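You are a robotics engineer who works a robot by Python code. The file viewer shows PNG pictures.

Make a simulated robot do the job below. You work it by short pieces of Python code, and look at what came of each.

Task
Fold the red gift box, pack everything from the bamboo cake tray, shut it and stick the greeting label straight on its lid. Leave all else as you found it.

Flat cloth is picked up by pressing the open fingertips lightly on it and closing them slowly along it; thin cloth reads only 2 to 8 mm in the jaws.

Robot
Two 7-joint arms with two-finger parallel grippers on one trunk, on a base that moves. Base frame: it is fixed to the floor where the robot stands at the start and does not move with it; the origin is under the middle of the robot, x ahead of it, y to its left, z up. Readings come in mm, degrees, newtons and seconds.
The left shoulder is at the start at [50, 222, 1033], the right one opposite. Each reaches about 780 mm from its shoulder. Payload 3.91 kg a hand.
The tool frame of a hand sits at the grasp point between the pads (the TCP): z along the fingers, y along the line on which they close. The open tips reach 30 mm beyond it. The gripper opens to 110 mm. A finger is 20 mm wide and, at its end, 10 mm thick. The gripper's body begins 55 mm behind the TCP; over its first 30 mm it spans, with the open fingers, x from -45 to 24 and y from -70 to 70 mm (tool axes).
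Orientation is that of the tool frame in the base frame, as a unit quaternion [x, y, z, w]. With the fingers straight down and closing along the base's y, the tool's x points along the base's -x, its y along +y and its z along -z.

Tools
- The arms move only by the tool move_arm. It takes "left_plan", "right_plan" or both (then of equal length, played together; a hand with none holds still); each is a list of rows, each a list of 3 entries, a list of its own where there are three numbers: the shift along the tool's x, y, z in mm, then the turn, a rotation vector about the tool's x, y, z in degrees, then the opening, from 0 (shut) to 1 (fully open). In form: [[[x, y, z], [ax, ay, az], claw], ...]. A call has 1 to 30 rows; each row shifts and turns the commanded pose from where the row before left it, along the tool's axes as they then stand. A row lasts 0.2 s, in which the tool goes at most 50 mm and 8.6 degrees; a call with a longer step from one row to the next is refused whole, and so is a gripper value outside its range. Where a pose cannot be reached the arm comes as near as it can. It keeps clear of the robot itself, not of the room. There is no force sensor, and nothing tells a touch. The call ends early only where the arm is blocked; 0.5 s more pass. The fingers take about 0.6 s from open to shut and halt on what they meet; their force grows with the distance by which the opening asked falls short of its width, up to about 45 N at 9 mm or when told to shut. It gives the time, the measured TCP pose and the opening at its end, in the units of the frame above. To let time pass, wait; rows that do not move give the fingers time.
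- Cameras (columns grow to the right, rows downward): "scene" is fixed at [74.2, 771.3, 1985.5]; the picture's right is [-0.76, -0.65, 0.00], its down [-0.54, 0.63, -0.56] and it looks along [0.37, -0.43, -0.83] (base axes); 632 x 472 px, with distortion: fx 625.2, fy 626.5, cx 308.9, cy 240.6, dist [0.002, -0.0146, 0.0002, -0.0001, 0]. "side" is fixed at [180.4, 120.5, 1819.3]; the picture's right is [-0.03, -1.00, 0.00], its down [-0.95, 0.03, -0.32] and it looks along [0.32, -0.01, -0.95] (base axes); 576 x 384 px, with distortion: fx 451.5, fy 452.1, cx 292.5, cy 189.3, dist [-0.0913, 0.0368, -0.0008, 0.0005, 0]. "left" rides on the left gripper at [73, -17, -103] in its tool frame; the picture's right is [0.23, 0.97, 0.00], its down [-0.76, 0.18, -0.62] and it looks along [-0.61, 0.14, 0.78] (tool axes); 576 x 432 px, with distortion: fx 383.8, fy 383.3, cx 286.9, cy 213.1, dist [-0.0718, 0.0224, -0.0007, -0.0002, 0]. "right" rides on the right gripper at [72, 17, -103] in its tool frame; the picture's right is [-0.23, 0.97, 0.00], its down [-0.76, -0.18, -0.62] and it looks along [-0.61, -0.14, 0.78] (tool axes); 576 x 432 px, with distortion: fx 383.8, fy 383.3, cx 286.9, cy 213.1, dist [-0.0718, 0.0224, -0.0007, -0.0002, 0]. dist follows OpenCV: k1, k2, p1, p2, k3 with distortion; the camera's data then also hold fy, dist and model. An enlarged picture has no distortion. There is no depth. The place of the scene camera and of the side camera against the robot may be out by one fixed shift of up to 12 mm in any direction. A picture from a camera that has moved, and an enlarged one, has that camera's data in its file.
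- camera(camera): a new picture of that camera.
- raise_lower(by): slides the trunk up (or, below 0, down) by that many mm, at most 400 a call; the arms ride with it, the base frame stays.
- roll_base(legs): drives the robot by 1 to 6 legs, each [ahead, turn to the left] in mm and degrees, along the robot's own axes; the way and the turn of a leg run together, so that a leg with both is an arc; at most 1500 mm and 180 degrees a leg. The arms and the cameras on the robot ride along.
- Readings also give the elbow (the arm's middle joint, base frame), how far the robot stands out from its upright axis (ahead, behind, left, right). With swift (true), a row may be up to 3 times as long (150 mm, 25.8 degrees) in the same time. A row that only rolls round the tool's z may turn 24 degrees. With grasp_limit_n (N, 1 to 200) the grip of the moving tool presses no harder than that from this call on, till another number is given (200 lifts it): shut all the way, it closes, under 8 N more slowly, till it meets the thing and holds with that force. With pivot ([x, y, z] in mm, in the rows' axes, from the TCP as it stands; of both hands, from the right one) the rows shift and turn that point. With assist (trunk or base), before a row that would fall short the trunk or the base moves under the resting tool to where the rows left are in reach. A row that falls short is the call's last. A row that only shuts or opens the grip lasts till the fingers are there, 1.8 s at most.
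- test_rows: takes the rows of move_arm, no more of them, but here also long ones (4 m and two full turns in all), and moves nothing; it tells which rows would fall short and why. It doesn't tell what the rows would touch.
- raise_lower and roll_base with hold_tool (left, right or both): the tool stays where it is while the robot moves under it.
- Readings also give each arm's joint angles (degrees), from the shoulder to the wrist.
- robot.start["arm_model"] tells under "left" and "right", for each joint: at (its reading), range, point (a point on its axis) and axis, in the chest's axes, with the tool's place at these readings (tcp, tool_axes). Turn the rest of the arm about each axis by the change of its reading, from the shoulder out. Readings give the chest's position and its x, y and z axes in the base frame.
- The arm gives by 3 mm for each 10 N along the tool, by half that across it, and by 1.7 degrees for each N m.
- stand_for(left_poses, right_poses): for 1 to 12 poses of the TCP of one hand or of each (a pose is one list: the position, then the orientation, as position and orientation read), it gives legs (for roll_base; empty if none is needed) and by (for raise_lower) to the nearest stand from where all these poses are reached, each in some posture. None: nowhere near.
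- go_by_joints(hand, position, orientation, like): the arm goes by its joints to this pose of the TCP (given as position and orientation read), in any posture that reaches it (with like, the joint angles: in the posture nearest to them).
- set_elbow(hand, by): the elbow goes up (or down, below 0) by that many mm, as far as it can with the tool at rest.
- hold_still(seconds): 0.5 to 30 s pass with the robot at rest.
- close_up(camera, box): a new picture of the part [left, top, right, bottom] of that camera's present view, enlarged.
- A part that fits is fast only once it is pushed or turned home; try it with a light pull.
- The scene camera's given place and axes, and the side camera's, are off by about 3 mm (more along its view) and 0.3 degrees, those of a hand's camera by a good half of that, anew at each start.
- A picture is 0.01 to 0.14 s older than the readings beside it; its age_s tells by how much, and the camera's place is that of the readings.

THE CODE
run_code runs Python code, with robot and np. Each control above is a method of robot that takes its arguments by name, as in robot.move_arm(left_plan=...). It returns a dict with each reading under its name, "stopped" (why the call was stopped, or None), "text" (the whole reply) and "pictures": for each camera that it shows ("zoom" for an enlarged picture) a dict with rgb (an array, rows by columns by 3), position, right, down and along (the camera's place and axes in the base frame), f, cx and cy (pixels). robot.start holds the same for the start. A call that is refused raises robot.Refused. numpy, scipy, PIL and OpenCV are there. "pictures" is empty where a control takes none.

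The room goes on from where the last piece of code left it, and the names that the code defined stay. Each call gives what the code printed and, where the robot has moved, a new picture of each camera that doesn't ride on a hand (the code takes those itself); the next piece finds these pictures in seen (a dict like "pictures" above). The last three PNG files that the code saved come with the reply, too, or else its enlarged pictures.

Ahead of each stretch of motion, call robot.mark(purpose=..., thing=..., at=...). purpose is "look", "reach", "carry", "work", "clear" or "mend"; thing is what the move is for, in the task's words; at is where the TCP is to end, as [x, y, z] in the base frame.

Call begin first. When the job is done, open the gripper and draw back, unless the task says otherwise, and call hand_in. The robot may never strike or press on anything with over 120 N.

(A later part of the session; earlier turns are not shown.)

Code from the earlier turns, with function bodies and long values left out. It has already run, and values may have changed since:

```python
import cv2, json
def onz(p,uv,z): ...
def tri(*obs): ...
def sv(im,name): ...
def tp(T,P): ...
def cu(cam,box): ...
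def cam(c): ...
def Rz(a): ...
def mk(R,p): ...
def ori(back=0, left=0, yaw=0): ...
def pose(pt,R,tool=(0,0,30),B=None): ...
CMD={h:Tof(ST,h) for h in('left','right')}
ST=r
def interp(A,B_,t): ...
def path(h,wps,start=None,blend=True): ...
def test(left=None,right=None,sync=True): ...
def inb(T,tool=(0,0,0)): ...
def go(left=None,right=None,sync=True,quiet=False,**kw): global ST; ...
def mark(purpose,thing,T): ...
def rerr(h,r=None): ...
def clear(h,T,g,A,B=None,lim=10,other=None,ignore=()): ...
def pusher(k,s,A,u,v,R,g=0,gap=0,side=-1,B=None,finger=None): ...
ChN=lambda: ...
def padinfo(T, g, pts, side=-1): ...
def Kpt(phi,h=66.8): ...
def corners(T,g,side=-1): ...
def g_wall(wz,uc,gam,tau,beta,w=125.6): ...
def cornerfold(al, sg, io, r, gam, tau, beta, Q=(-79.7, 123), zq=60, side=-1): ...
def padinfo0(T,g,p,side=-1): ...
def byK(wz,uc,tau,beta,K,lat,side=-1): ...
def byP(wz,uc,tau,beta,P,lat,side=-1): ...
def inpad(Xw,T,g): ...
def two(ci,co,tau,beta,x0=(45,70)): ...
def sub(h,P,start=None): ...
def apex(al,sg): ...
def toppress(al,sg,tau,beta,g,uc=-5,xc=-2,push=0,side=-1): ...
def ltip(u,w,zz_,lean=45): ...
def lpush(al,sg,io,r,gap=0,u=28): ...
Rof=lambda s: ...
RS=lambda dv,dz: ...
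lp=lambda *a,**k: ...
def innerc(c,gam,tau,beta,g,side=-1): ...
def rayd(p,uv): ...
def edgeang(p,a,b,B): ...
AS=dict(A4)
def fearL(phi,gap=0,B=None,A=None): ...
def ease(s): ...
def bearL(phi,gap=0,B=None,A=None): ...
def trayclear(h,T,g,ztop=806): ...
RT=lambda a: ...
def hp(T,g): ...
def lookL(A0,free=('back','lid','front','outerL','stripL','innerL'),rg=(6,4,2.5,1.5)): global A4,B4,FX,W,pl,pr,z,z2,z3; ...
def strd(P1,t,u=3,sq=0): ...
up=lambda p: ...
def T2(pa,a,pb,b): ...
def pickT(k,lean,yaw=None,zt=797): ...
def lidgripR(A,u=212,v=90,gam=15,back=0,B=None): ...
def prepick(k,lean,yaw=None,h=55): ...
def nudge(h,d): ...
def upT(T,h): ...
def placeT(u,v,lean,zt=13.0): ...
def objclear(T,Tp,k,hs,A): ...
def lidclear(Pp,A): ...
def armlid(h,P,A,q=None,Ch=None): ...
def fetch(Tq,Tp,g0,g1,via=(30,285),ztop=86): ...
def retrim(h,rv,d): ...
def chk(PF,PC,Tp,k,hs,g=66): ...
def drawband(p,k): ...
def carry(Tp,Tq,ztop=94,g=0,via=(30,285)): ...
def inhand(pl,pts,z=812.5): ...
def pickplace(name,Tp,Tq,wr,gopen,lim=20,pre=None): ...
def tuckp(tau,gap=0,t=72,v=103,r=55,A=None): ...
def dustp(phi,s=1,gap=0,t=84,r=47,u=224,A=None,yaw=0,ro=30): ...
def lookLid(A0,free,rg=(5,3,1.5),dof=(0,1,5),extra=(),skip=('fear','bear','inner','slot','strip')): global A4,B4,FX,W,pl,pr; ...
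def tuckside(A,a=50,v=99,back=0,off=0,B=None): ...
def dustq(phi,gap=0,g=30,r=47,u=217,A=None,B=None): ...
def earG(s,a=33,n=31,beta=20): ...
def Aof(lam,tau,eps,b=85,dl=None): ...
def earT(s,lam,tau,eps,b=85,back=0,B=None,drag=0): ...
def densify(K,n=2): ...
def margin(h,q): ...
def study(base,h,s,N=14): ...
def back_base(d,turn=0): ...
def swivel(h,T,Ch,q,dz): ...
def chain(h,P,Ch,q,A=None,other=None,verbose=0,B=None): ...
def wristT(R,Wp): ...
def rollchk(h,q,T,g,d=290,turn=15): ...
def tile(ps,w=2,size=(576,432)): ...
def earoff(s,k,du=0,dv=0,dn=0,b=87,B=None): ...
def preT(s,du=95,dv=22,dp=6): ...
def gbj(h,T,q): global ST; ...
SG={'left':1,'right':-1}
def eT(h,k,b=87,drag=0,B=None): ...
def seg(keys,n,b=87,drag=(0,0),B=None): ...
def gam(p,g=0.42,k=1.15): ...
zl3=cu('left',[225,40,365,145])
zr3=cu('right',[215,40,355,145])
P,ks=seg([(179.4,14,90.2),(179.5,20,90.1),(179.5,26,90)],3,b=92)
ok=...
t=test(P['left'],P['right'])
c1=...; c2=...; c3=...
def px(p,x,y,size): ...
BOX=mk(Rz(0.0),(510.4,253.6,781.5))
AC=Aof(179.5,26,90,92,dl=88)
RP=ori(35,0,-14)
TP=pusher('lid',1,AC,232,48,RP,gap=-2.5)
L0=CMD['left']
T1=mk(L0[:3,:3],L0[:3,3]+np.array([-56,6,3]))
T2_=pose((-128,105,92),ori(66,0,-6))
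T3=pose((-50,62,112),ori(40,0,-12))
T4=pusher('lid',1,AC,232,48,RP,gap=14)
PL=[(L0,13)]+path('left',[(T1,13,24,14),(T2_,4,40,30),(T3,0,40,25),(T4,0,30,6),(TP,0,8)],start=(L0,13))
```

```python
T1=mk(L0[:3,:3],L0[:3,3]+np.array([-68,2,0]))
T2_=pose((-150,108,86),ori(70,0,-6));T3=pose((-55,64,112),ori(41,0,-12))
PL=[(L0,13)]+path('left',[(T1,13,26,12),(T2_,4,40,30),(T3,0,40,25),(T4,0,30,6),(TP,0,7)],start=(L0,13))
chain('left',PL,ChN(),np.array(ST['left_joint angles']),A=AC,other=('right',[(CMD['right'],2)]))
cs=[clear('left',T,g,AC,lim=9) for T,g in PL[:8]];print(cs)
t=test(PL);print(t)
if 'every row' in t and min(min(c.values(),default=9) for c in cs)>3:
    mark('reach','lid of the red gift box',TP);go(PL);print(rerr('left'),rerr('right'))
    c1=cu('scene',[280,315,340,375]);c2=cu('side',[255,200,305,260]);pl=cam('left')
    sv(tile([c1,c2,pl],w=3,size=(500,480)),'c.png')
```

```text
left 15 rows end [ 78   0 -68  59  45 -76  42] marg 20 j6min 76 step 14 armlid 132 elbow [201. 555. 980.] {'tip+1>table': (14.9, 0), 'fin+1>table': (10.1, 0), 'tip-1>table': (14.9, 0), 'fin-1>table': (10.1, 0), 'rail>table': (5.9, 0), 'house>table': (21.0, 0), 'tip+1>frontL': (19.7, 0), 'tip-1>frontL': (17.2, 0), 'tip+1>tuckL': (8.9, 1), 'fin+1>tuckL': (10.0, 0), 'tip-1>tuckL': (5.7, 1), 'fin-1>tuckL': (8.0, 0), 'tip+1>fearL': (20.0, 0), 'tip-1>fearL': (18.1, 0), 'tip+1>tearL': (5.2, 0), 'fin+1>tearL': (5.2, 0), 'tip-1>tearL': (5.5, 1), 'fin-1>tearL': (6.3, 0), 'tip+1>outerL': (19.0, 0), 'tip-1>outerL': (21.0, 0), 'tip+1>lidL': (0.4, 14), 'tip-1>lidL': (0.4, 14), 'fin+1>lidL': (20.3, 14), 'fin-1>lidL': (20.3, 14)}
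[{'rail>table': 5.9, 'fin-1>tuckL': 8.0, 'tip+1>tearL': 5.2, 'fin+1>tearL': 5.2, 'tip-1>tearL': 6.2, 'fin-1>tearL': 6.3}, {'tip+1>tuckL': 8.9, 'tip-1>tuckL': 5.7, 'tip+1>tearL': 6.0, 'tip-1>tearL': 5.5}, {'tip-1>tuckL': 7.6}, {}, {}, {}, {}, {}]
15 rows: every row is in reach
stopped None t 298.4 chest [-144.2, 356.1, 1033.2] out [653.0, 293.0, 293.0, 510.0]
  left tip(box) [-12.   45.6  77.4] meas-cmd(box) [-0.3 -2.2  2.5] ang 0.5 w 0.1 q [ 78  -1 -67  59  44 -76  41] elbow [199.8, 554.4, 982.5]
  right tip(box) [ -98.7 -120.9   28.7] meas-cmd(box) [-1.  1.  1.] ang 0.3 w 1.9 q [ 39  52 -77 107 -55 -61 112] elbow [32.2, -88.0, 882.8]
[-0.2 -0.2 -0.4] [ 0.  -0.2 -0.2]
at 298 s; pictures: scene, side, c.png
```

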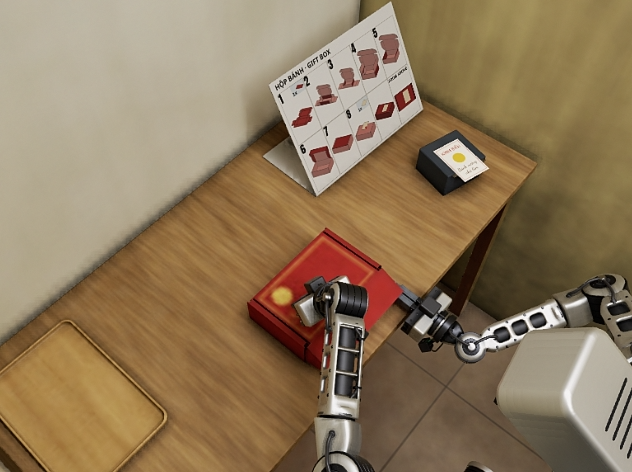

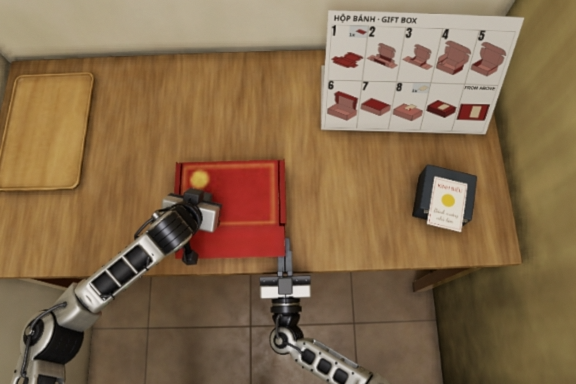

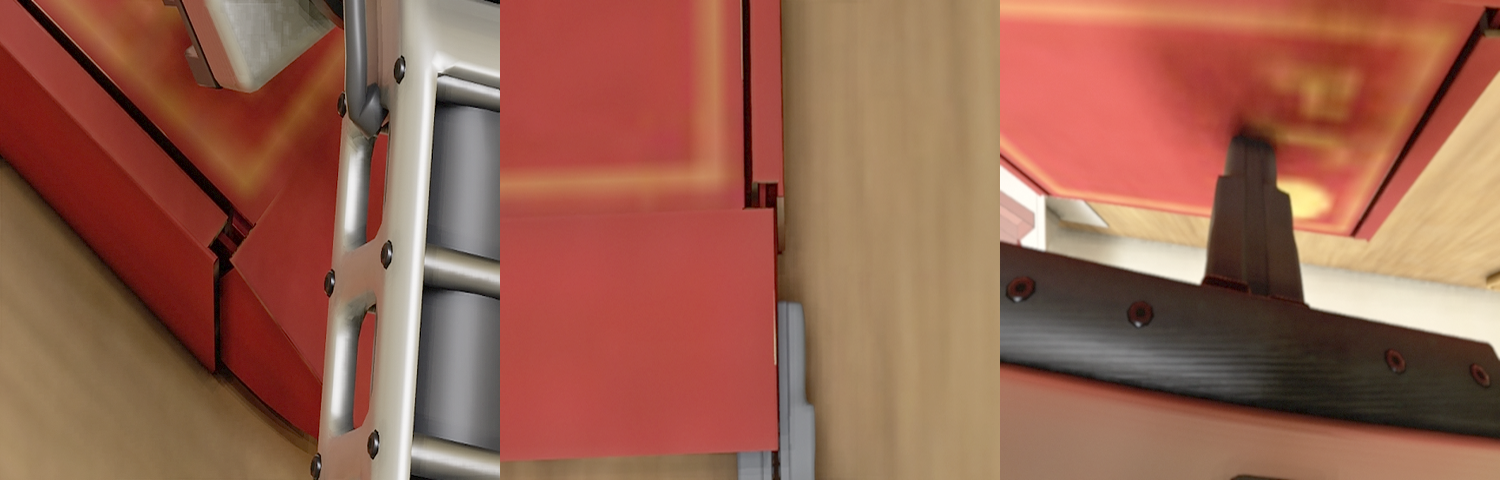

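```python
def ACt(t): return Aof(180,t,90,92,dl=88)
def tpush(t,gap=0,v=-25,a=52,back=None):
    bk=np.interp(t,[26,90],[56,64]) if back is None else back
    return pusher('tuck',-1,ACt(t),302+a,-v,ori(bk,0,0),gap=gap)
R0=CMD['right'];T1=mk(R0[:3,:3],R0[:3,3]+np.array([-68,-2,0]))
T2_=pose((-163,-75,66),ori(72,0,0))
PR=[(R0,13)]+path('right',[(T1,13,26,12),(T2_,3,36,25),(tpush(26,12),0,36,8),(tpush(32,1),0,12)],start=(R0,13))
n1=len(PR)
PRp=[(tpush(t),0) for t in(42,52,62,71,79)]
TPb=upT(TP,-1.5)
chain('right',PR,ChN(),np.array(ST['right_joint angles']),A=ACt(26),other=('left',[(TPb,0)]),verbose=3)
for (T,g),t in zip(PR+PRp+[(tpush(92),0)],[26]*(n1-1)+[32,42,52,62,71,79,92]): print(t,inb(T,(0,0,30)).round(),clear('right',T,g,ACt(t),lim=12,other=('left',TPb,0)))
print(test([(TPb,0)],PR+PRp+[(tpush(92),0)],sync=False))
```

```text
0 [ 40  52 -77 107 -54 -61 113] tip [413. 132. 809.] elbow [ 33. -89. 882.]
      3 [ 34  58 -79 120 -56 -68 110] tip [347. 133. 811.] elbow [   3. -110.  891.]
      6 [ 46  54 -73 133 -13 -76  83] tip [350. 178. 843.] elbow [ 45. -95. 904.]
      9 [ 57  39 -69 123  14 -86  72] tip [377. 229. 839.] elbow [109. -42. 906.]
right 11 rows end [ 56  39 -69 122  12 -84  72] marg 11 j6min 61 step 15 armlid 131 elbow [107. -41. 902.] {'tip+1>table': (15.0, 0), 'fin+1>table': (10.1, 0), 'tip-1>table': (15.0, 0), 'fin-1>table': (10.1, 0), 'rail>table': (5.6, 0), 'house>table': (20.8, 0), 'tip+1>frontR': (16.9, 0), 'tip-1>frontR': (20.0, 0), 'tip+1>tuckR': (0.0, 10), 'fin+1>tuckR': (6.0, 0), 'tip-1>tuckR': (0.0, 10), 'fin-1>tuckR': (9.2, 0), 'tip+1>fearR': (17.8, 0), 'tip-1>fearR': (20.2, 0), 'tip+1>tearR': (4.6, 1), 'fin+1>tearR': (5.2, 0), 'tip-1>tearR': (6.2, 0), 'fin-1>tearR': (6.3, 0), 'tip+1>outerR': (20.4, 0), 'tip-1>outerR': (18.9, 0), 'tip+1>tuckL':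 (15.0, 10), 'rail>otherhand': (12.6, 9), 'house>otherhand': (21.7, 10)}
26 [ -98. -122.   28.] {'fin+1>table': 10.1, 'fin-1>table': 10.1, 'rail>table': 5.6, 'tip+1>tuckR': 11.1, 'fin+1>tuckR': 6.0, 'fin-1>tuckR': 9.2, 'tip+1>tearR': 5.2, 'fin+1>tearR': 5.2, 'tip-1>tearR': 6.2, 'fin-1>tearR': 6.3}
26 [-121. -122.   28.] {'tip+1>tuckR': 4.2, 'fin+1>tuckR': 8.3, 'tip-1>tuckR': 8.8, 'fin-1>tuckR': 11.4, 'tip+1>tearR': 4.6, 'tip-1>tearR': 6.9}
26 [-145. -123.   28.] {'tip+1>tuckR': 3.2, 'tip-1>tuckR': 8.9, 'tip+1>tearR': 8.0, 'tip-1>tearR': 10.3}
26 [-163. -121.   30.] {}
26 [-164. -107.   40.] {}
26 [-163.  -92.   52.] {}
26 [-161.  -76.   62.] {}
26 [-153.  -56.   65.] {}
26 [-141.  -34.   64.] {}
26 [-133.  -25.   57.] {'tip+1>tuckR': 5.3, 'tip-1>tuckR': 5.3}
32 [-129.  -25.   47.] {'tip+1>tuckR': 1.0, 'tip-1>tuckR': 1.0}
42 [-123.  -25.   38.] {'tip+1>tuckR': 0.0, 'tip-1>tuckR': 0.0}
52 [-115.  -25.   30.] {'tip+1>tuckR': 0.0, 'tip-1>tuckR': 0.0}
62 [-107.  -25.   25.] {'tip+1>tuckR': 0.0, 'tip-1>tuckR': 0.0}
71 [-101.  -25.   22.] {'tip+1>tuckR': 0.0, 'tip-1>tuckR': 0.0}
79 [-95. -25.  20.] {'tip+1>table': 10.8, 'tip-1>table': 10.8, 'tip+1>frontR': 9.8, 'tip-1>frontR': 9.8, 'tip+1>tuckR': 0.0, 'tip-1>tuckR': 0.0}
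92 [-85. -25.  18.] {'tip+1>table': 8.9, 'tip-1>table': 8.9, 'tip+1>frontR': 0.5, 'tip-1>frontR': 0.5, 'tip+1>tuckR': 0.0, 'tip-1>tuckR': 0.0}
17 rows: every row is in reach
at 298 s; pictures: scene, side
```

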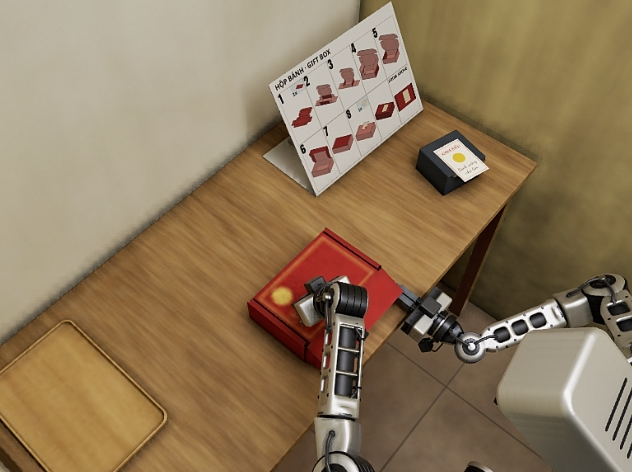

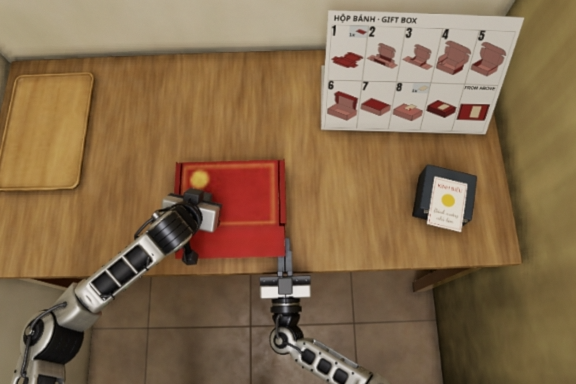

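```python
VP=-35
T2_=pose((-163,-80,66),ori(72,0,0))
PR=[(R0,13)]+path('right',[(T1,13,26,12),(T2_,3,36,25),(tpush(26,12,VP),0,36,8),(tpush(32,1,VP),0,12)],start=(R0,13))
mark('reach','front flap of the red gift box lid',PR[-1][0])
PRp=[(tpush(t,0,VP),0) for t in(42,52,62)]
robot.mark(purpose='work',thing='front flap of the red gift box lid',at=[round(float(x),1) for x in PRp[-1][0][:3,3]])
go([(TPb,0)],PR+PRp,sync=False);print(rerr('left'),rerr('right'))
c1=cu('scene',[280,315,340,375]);c2=cu('side',[255,200,305,260]);pr=cam('right')
sv(tile([c1,c2,pr],w=3,size=(500,480)),'c.png')
```

```text
stopped None t 301.6 chest [-144.4, 356.0, 1033.5] out [652.0, 293.0, 293.0, 466.0]
  left tip(box) [-11.6  46.8  77. ] meas-cmd(box) [-0.1 -1.   3.5] ang 0.6 w 0.1 q [ 78  -1 -67  59  44 -76  41] elbow [201.2, 555.7, 979.3]
  right tip(box) [-107.8  -34.6   23.8] meas-cmd(box) [-0.8  0.6 -0.7] ang 0.3 w 0.0 q [ 54  40 -73 117   5 -76  76] elbow [99.1, -46.7, 896.8]
[-0.3 -0.5 -0.3] [-0.3 -0.  -0.2]
at 302 s; pictures: scene, side, c.png
```

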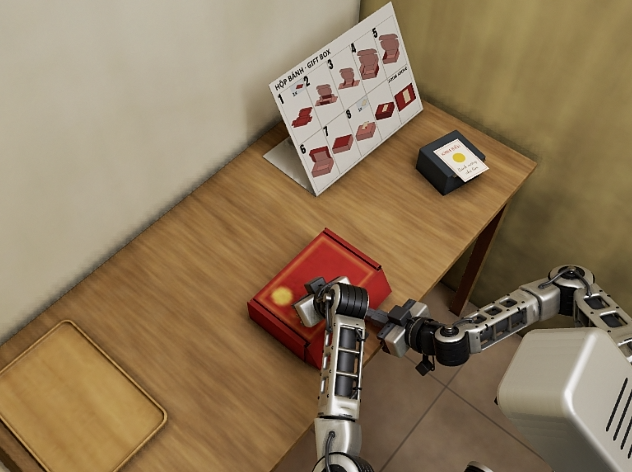

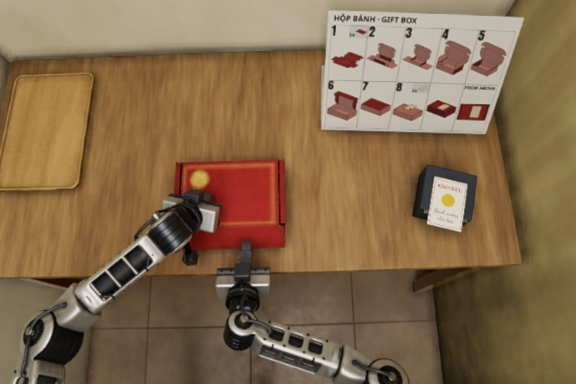

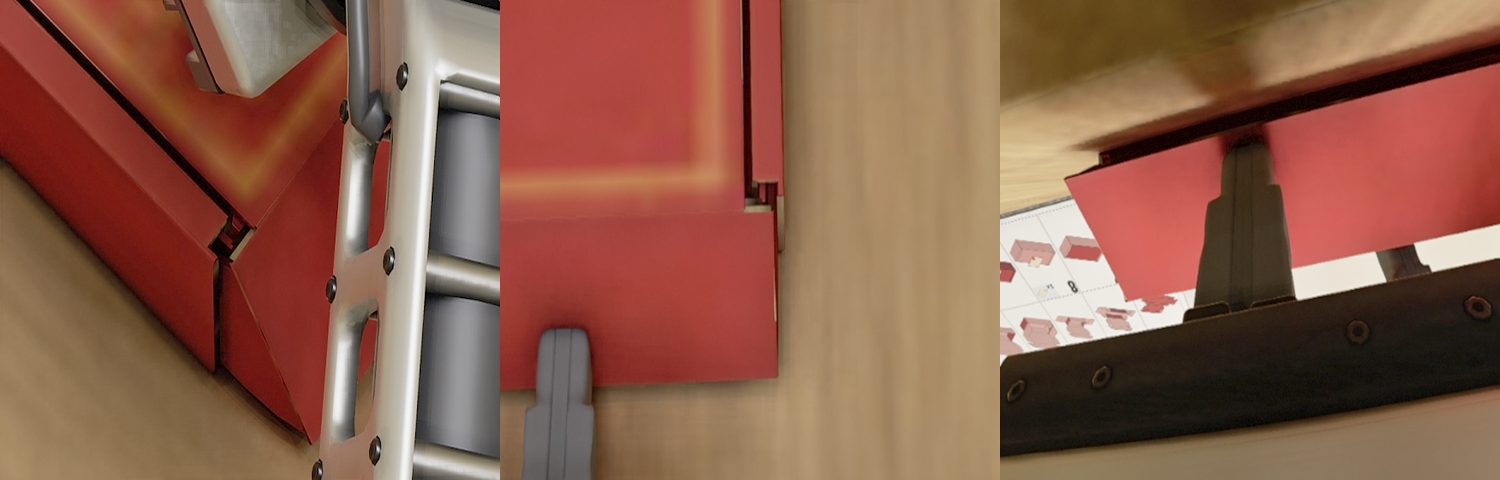

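```python
PRp=[(tpush(t,0,VP),0) for t in(71,79,85,90)]
mark('work','front flap of the red gift box lid',PRp[-1][0])
go(None,PRp,sync=False);print(rerr('left'),rerr('right'))
c1=cu('scene',[280,315,340,375]);c2=cu('side',[255,200,305,260]);pr=cam('right')
sv(tile([c1,c2,pr],w=3,size=(500,480)),'c.png')
```

```text
stopped None t 302.8 chest [-144.7, 356.1, 1033.6] out [653.0, 293.0, 293.0, 461.0]
  left tip(box) [-11.3  47.9  76. ] meas-cmd(box) [0.2 0.  2.5] ang 0.6 w 0.1 q [ 78  -1 -67  59  44 -76  41] elbow [201.2, 555.7, 979.3]
  right tip(box) [-89.8 -35.6  19.6] meas-cmd(box) [-3.  -0.5  1.5] ang 0.1 w 0.0 q [ 52  39 -73 113  -1 -72  77] elbow [99.3, -43.4, 890.6]
[-0.2 -0.5 -0.2] [-0.1 -0.  -0.1]
at 303 s; pictures: scene, side, c.png
```

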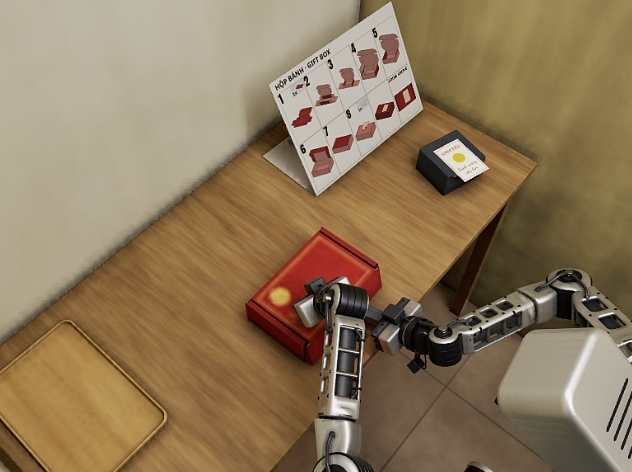

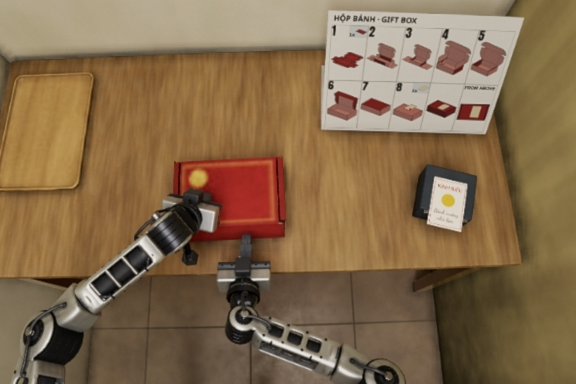

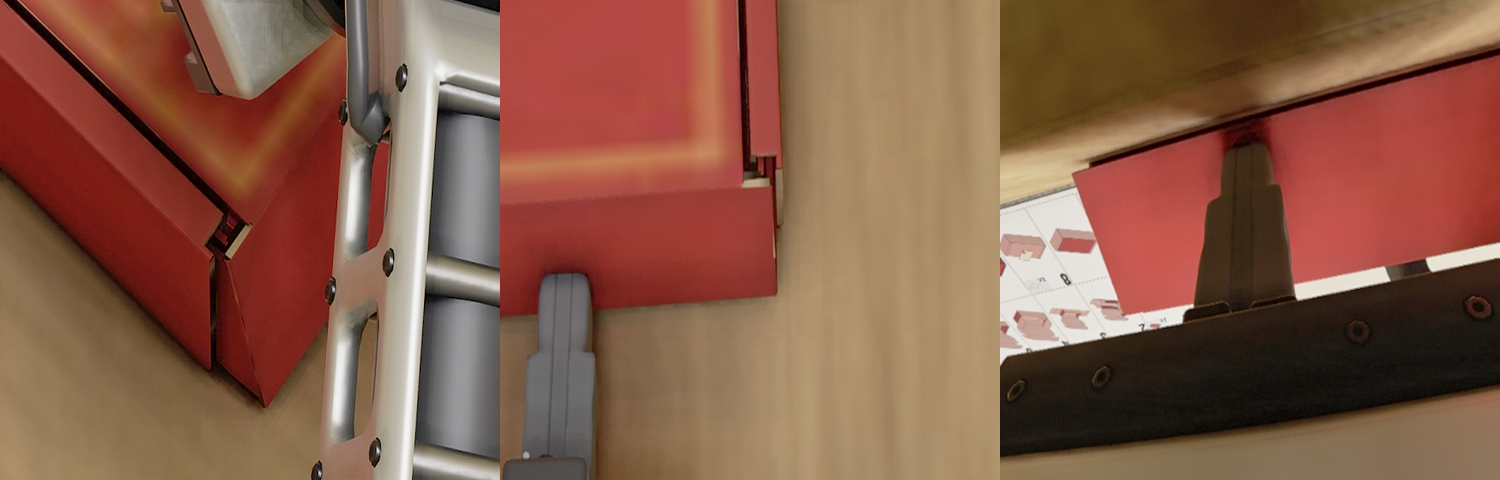

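```python
c1=cu('scene',[293,332,325,364]);c2=cu('side',[270,210,294,242]);c3=cu('scene',[362,252,394,296]);c4=cu('side',[166,212,192,240])
sv(np.hstack([cv2.resize(gam(c,0.55,1.1),(int(760*c['rgb'].shape[1]/c['rgb'].shape[0]),760)) for c in(c1,c2)]),'a.png')
sv(np.hstack([cv2.resize(gam(c,0.55,1.1),(int(760*c['rgb'].shape[1]/c['rgb'].shape[0]),760)) for c in(c3,c4)]),'b.png')
pl=cam('left');sv(up(pl),'c.png')
```

```text
at 303 s; pictures: c.png
```

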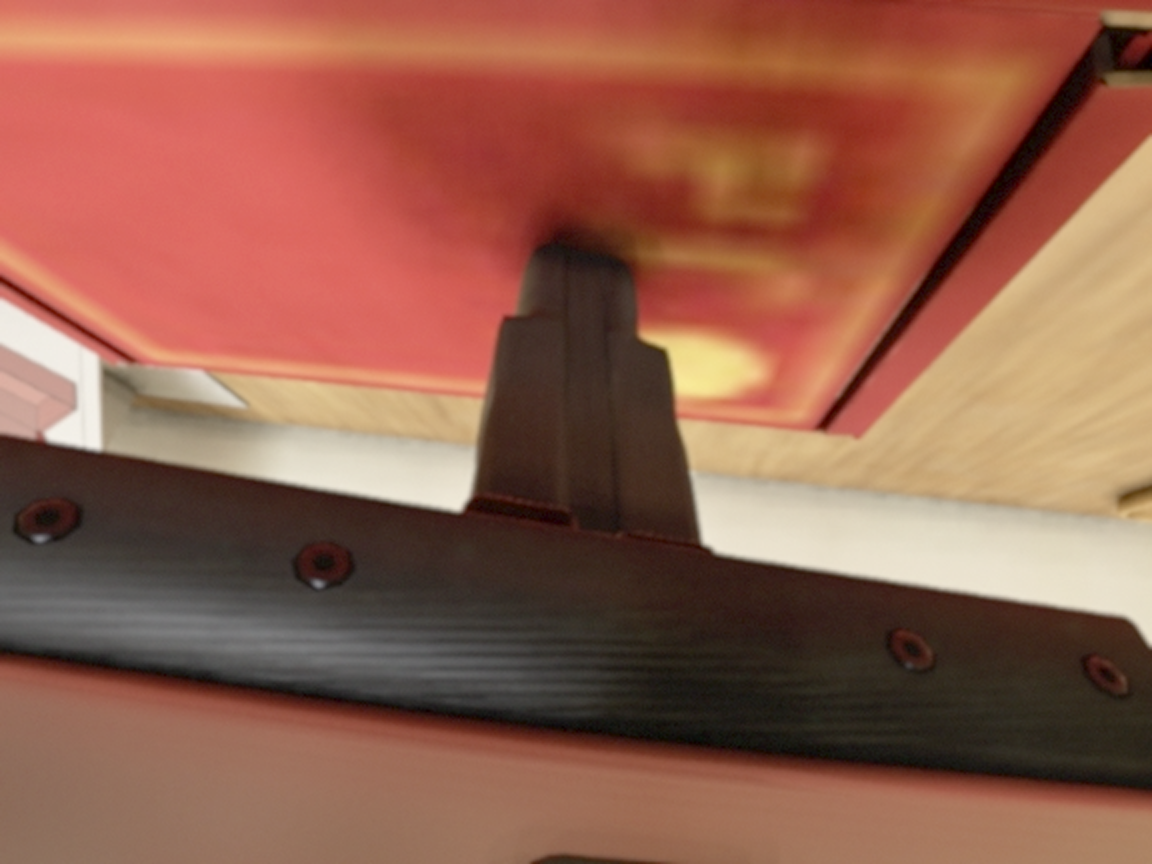

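```python
def row_(cs,H=700,g=0.55): return np.hstack([cv2.resize(gam(c,g,1.1),(int(H*c['rgb'].shape[1]/c['rgb'].shape[0]),H)) for c in cs])
sv(row_([c1,c2],620),'a.png');sv(row_([c3,c4],620),'b.png');print([c['rgb'].shape for c in(c1,c2,c3,c4)])
```

```text
[(472, 632, 3), (384, 576, 3), (472, 632, 3), (384, 576, 3)]
at 303 s; pictures: a.png, b.png
```

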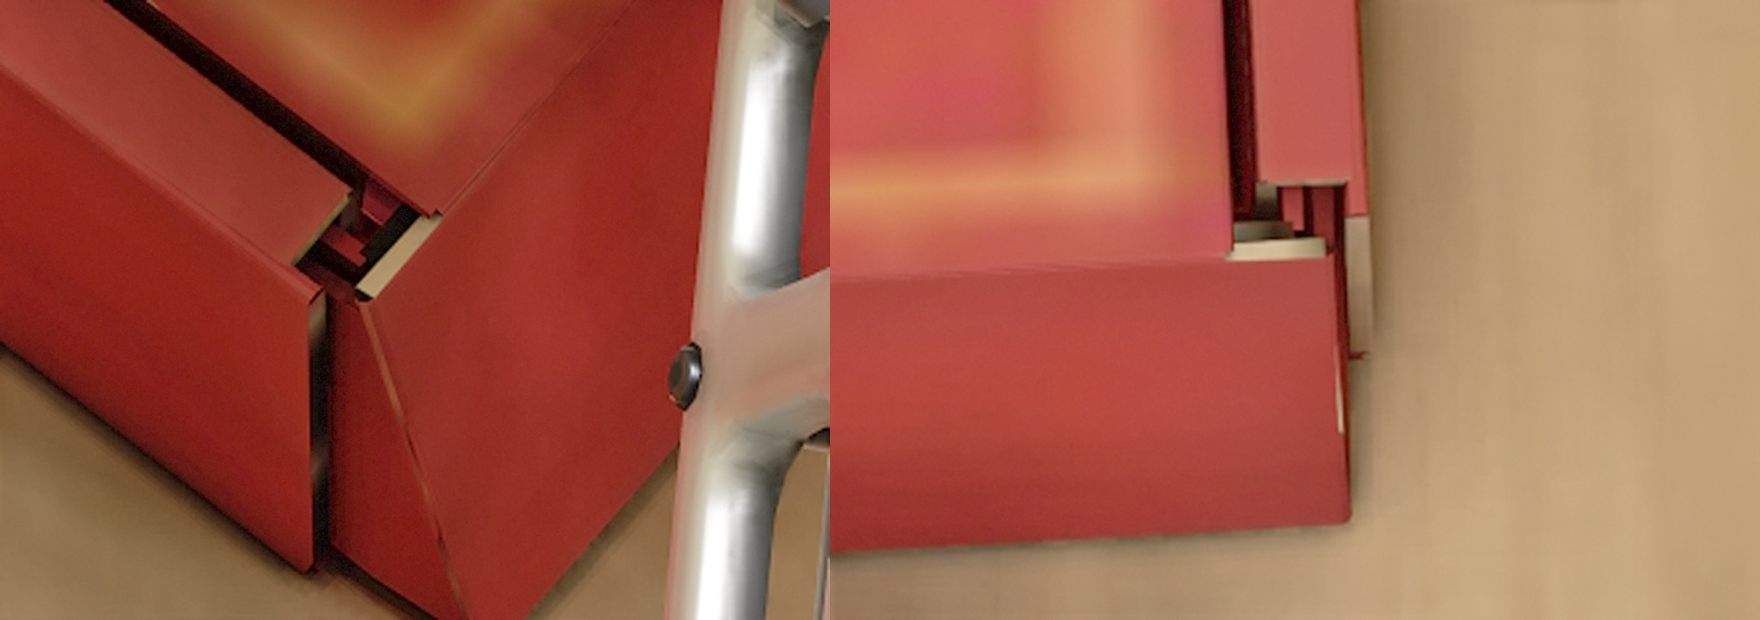

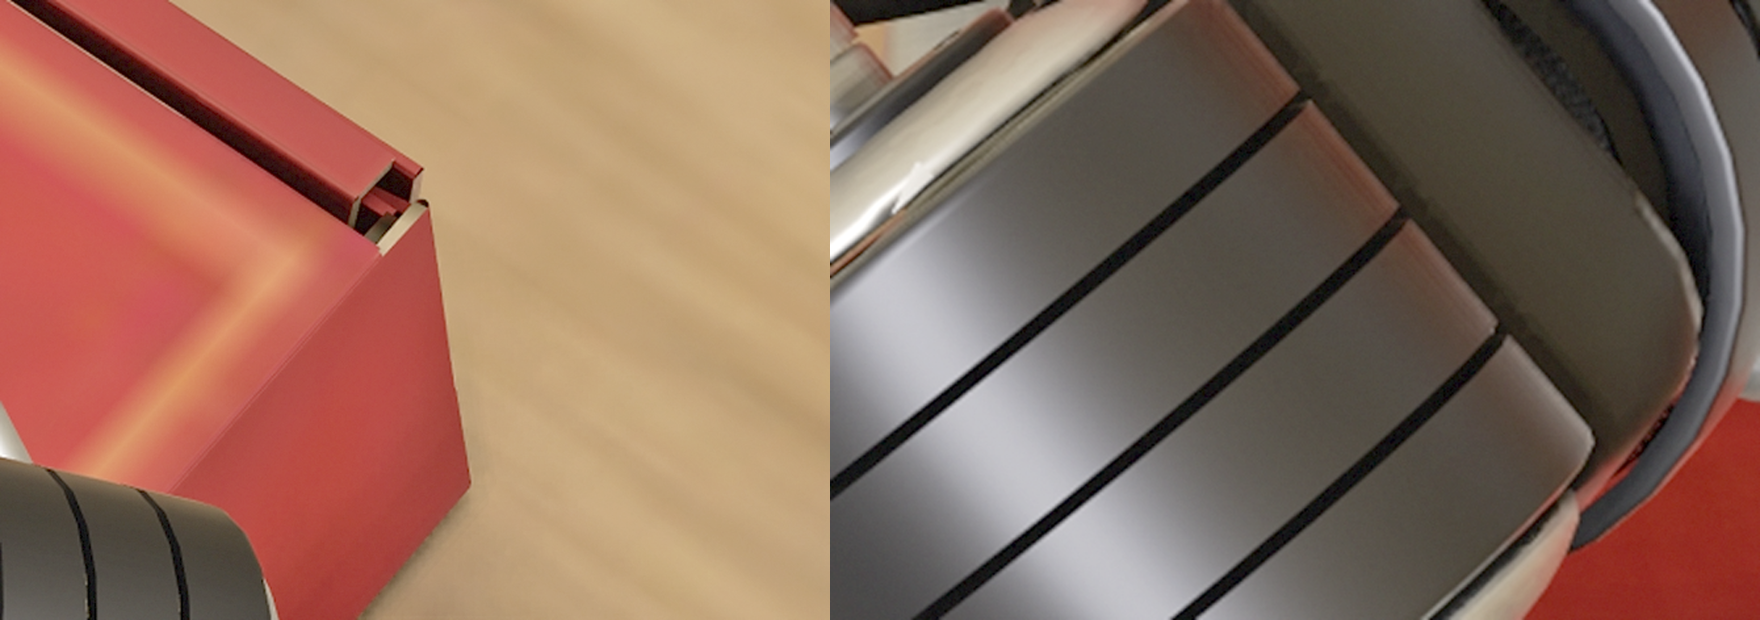

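```python
S_=(830,620);D_=(930,620)
def t2(a,b): 
    X,e=tri((c3,px(c3,*a,S_)),(c2,px(c2,b[0]-830,b[1],D_)));return X.round(1),e
top=t2((429,205),(1334,255));bot=t2((470,483),(1350,520));wal=t2((422,170),(1367,215));st=t2((393,161),(1347,181));lidc=t2((382,254),(1229,259))
print(top,bot,wal,st,lidc)
d=bot[0]-top[0];print(np.degrees(np.arctan2(-d[2],-d[0])),np.linalg.norm(d))
print('left wall top',onz(c1,px(c1,322,288,S_),wal[0][2]),'bottom',onz(c1,px(c1,318,572,S_),782),'tuck top L',onz(c1,px(c1,368,300,S_),top[0][2]))
```

```text
(array([436.5, 132.5, 849.7]), [0.1, 0.1]) (array([421. , 132.1, 783.6]), [0.0, 0.0]) (array([440.9, 128.6, 850.5]), [0.1, 0.1]) (array([444.8, 130.8, 851.5]), [0.0, 0.0]) (array([436.3, 144.4, 850.3]), [0.0, 0.0])
76.80297016801977 67.89418237227696
left wall top [434.3 378.1 850.5] bottom [434.5 379.1 782. ] tuck top L [430.1 375.7 849.7]
at 303 s; pictures: none, as the robot has not moved
```

```python
BOX=mk(Rz(1.5),(515.6,255.4,781.5))
TPc=upT(TPb,-3.2)
R1=CMD['right'];Tg=tpush(92,-2.5,-37);Tg=mk(R1[:3,:3],Tg[:3,3]+30*(Tg[:3,2]-R1[:3,2]));print(Tg[:3,3]-R1[:3,3],inb(Tg,(0,0,30)))
PRp=[(R1,0)]+[(interp(R1,Tg,f),0) for f in(.3,.6,.85,1)]
mark('work','front flap of the red gift box lid',Tg)
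go([(TPc,0)],PRp,sync=False);print(rerr('left'),rerr('right'))
def corners():
    global c1,c2,c3
    c1=cu('scene',[293,332,325,364]);c2=cu('side',[270,210,294,242]);c3=cu('scene',[362,252,394,296])
    sv(row_([c1,c2],620),'a.png');sv(row_([c3],620),'b.png')
corners()
```

```text
[10.2 -2.4 -0.1] [-82.8 -37.   17.9]
stopped None t 304.0 chest [-144.8, 355.8, 1033.7] out [653.0, 293.0, 293.0, 460.0]
  left tip(box) [-13.7  47.7  76.1] meas-cmd(box) [1.6 1.2 5.7] ang 0.8 w 0.1 q [ 78  -1 -67  59  44 -76  42] elbow [201.2, 555.7, 979.3]
  right tip(box) [-86.6 -34.4  18.7] meas-cmd(box) [-3.7  2.6  0.8] ang 0.2 w 0.0 q [ 53  39 -73 111   0 -70  76] elbow [102.1, -42.1, 892.0]
[-0.1 -0.8 -0.1] [0.  0.1 0.2]
at 304 s; pictures: scene, side, a.png, b.png
```

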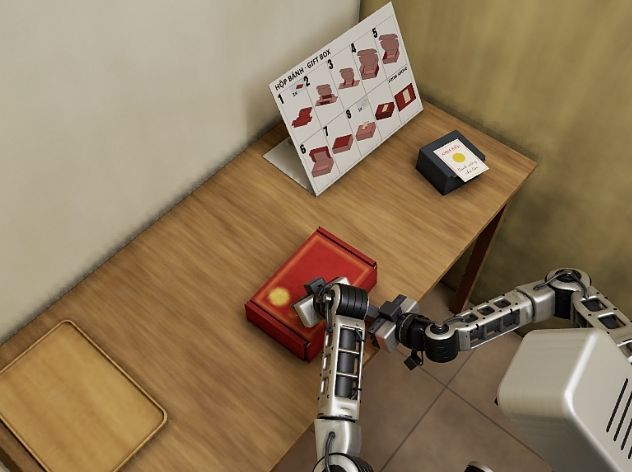

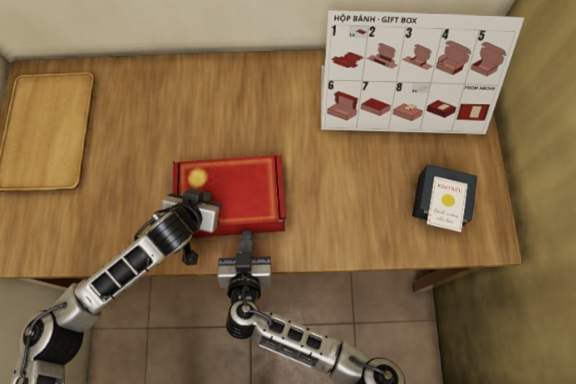

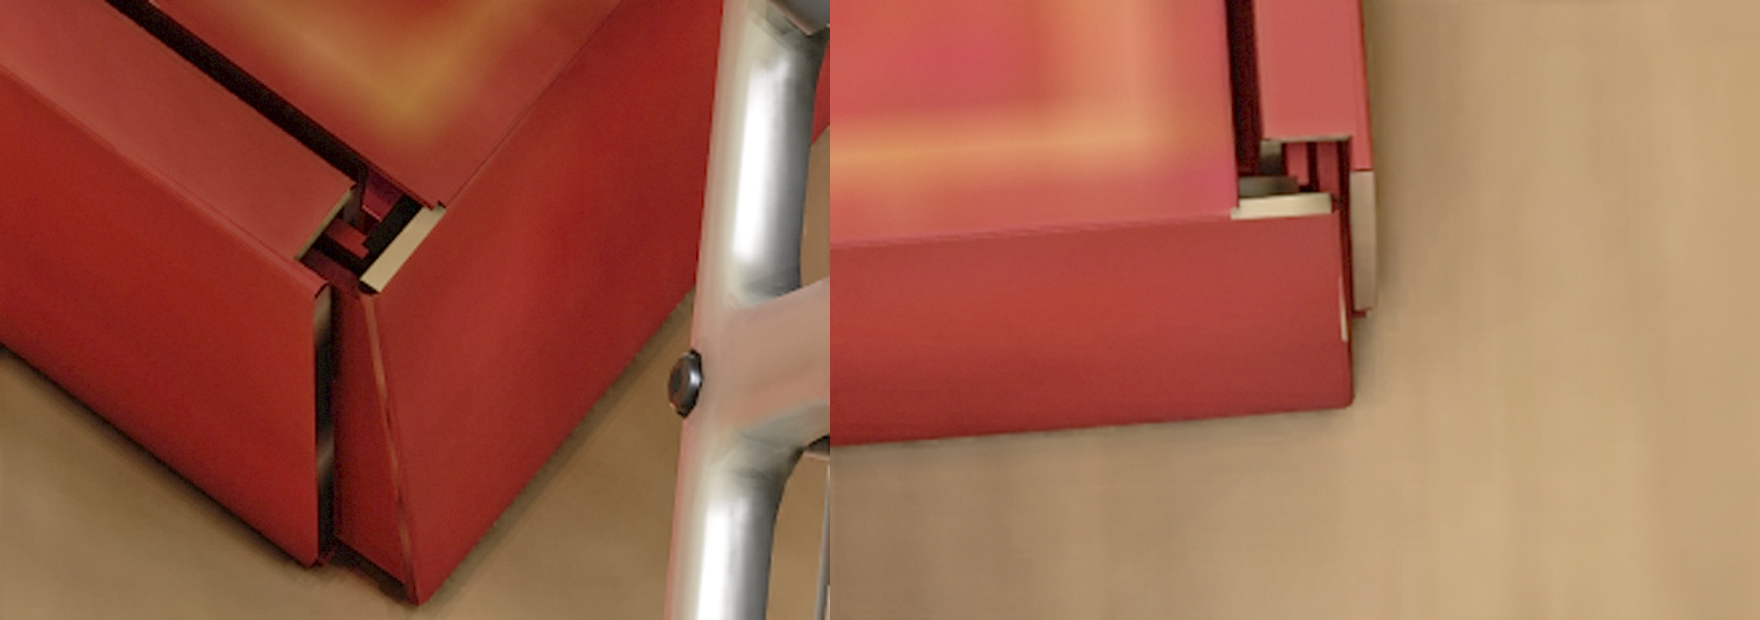

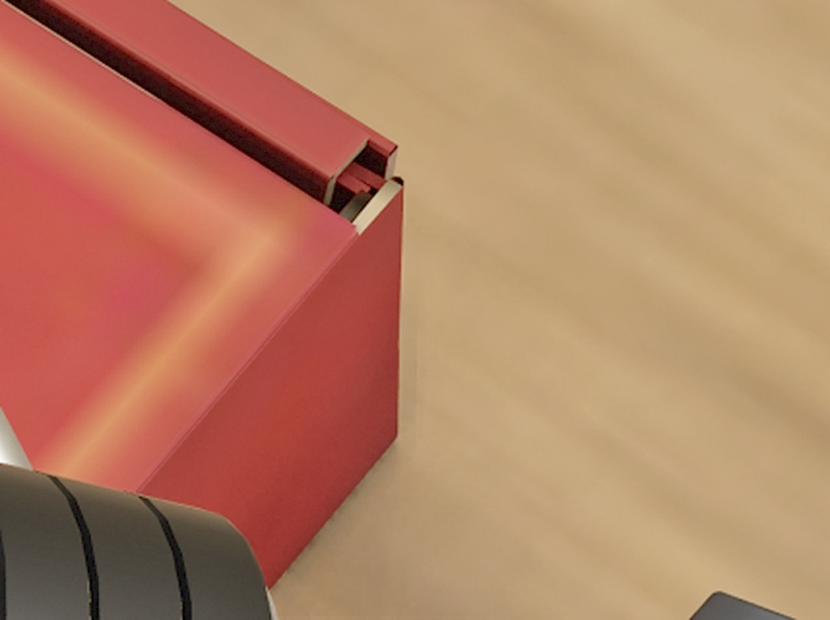

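```python
top=t2((402,181),(1338,209));bot=t2((397,436),(1353,402));wal=t2((396,147),(1371,170));st=t2((368,141),(1352,135))
print(top,bot,wal,st)
d=bot[0]-top[0];print(np.degrees(np.arctan2(-d[2],-d[0])),np.linalg.norm(d))
lw=onz(c1,px(c1,327,284,S_),wal[0][2]);print('left wall top',lw,'yaw',np.degrees(np.arctan2(wal[0][0]-lw[0],lw[1]-wal[0][1])))
pr=cam('right');pl=cam('left');sv(tile([pr,pl],size=(760,570)),'a.png')
c5=cu('side',[262,150,294,175]);c6=cu('scene',[240,290,272,322]);sv(row_([c6,c5],620),'b.png')
```

```text
(array([442. , 131.9, 850. ]), [0.0, 0.0]) (array([435.9, 131.4, 781. ]), [0.3, 0.3]) (array([446.2, 128. , 850.7]), [0.0, 0.0]) (array([450.2, 130.1, 851. ]), [0.2, 0.2])
84.94785544371383 69.27091741849533
left wall top [434.1 377.5 850.7] yaw 2.7715685575736155
at 304 s; pictures: a.png, b.png
```

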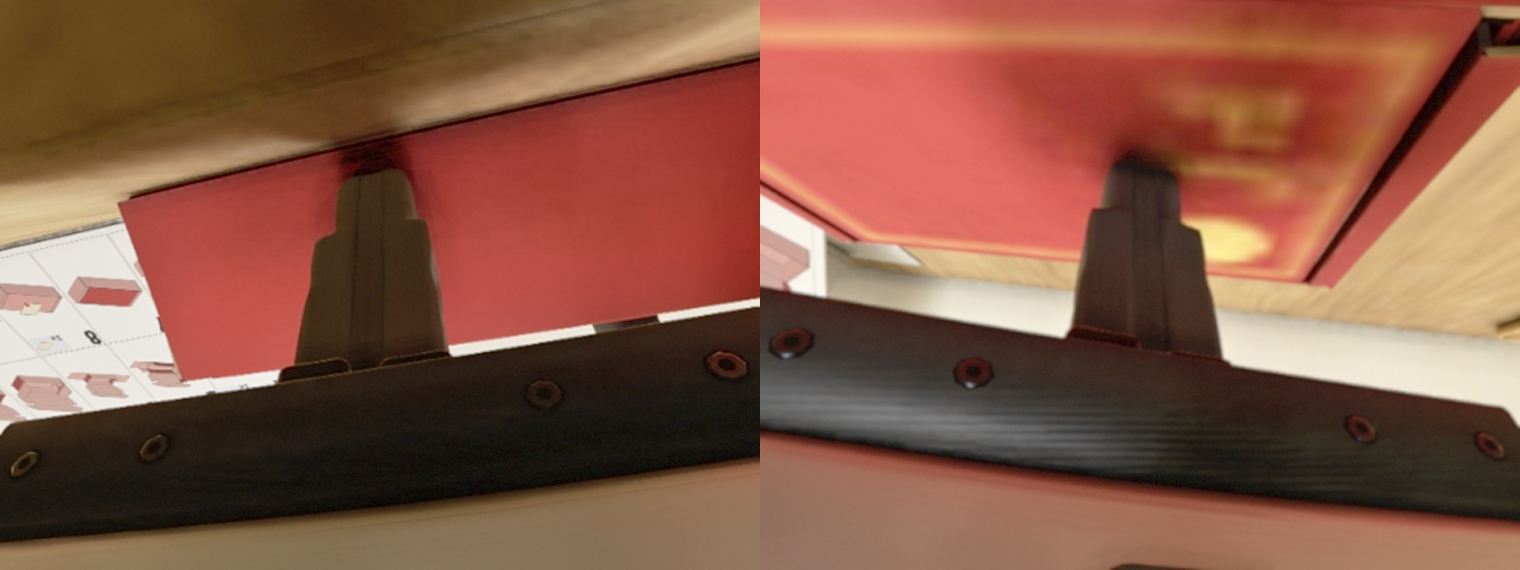

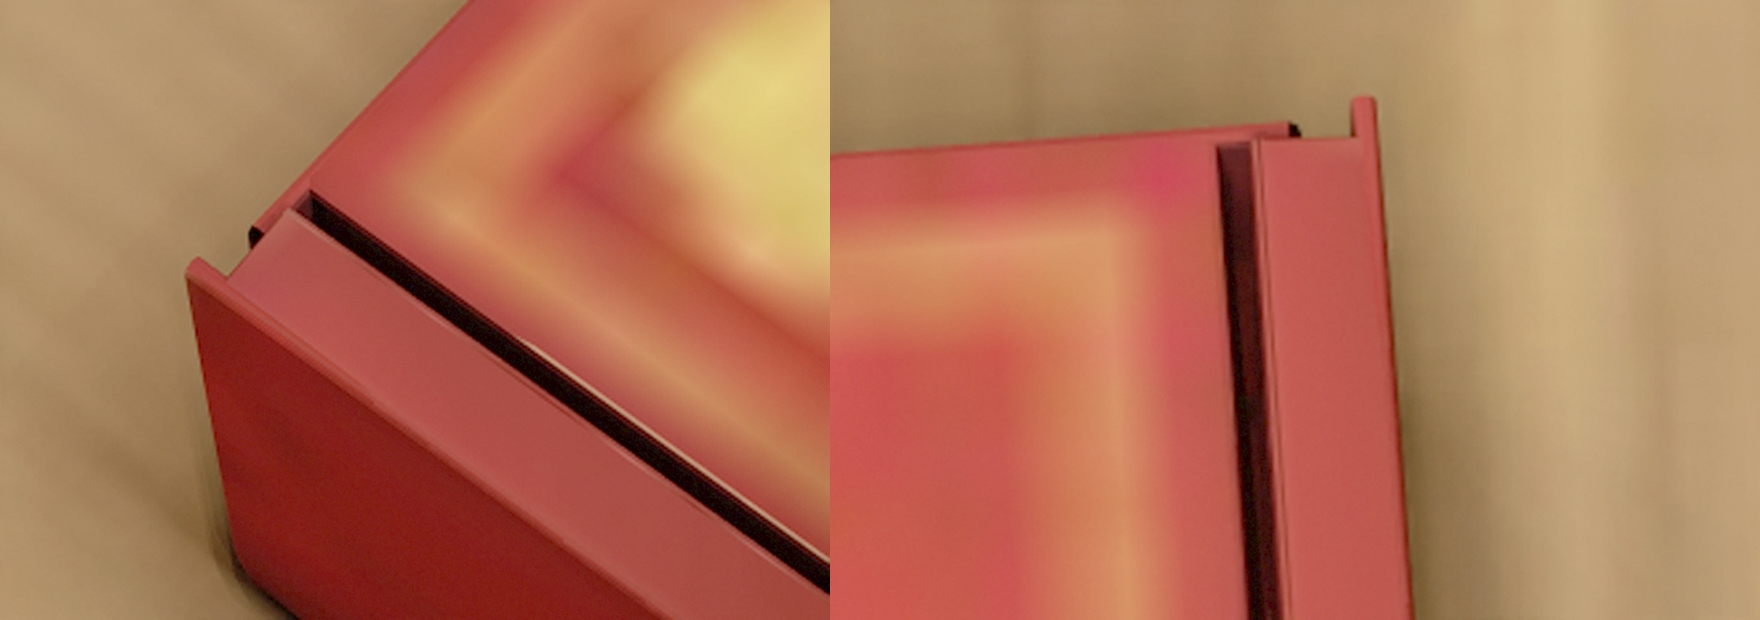

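```python
BOX=mk(Rz(2.8),(518.1,256.5,781.5))
TPd=mk(np.eye(3),(-1,0,-2.4))@TPc
R1=CMD['right'];Tg=mk(R1[:3,:3],R1[:3,3]+np.array([10,1.5,0]))
PRp=[(R1,0)]+[(interp(R1,Tg,f),0) for f in(.35,.7,1)]
mark('work','front flap of the red gift box lid',Tg)
go([(TPd,0)],PRp,sync=False);print(rerr('left'),rerr('right'))
corners()
```

```text
stopped None t 305.1 chest [-144.8, 355.8, 1033.7] out [654.0, 293.0, 293.0, 456.0]
  left tip(box) [-14.4  45.2  76.8] meas-cmd(box) [ 3.2 -0.8  8.7] ang 1.1 w 0.1 q [ 78   0 -67  60  43 -76  42] elbow [200.1, 555.8, 978.2]
  right tip(box) [-78.9 -35.3  18.3] meas-cmd(box) [-2.7 -0.2  0.4] ang 0.1 w 0.0 q [ 54  38 -72 108   1 -69  76] elbow [106.1, -36.9, 895.3]
[-0.1 -1.1  0.2] [0.  0.1 0. ]
at 305 s; pictures: scene, side, a.png, b.png
```

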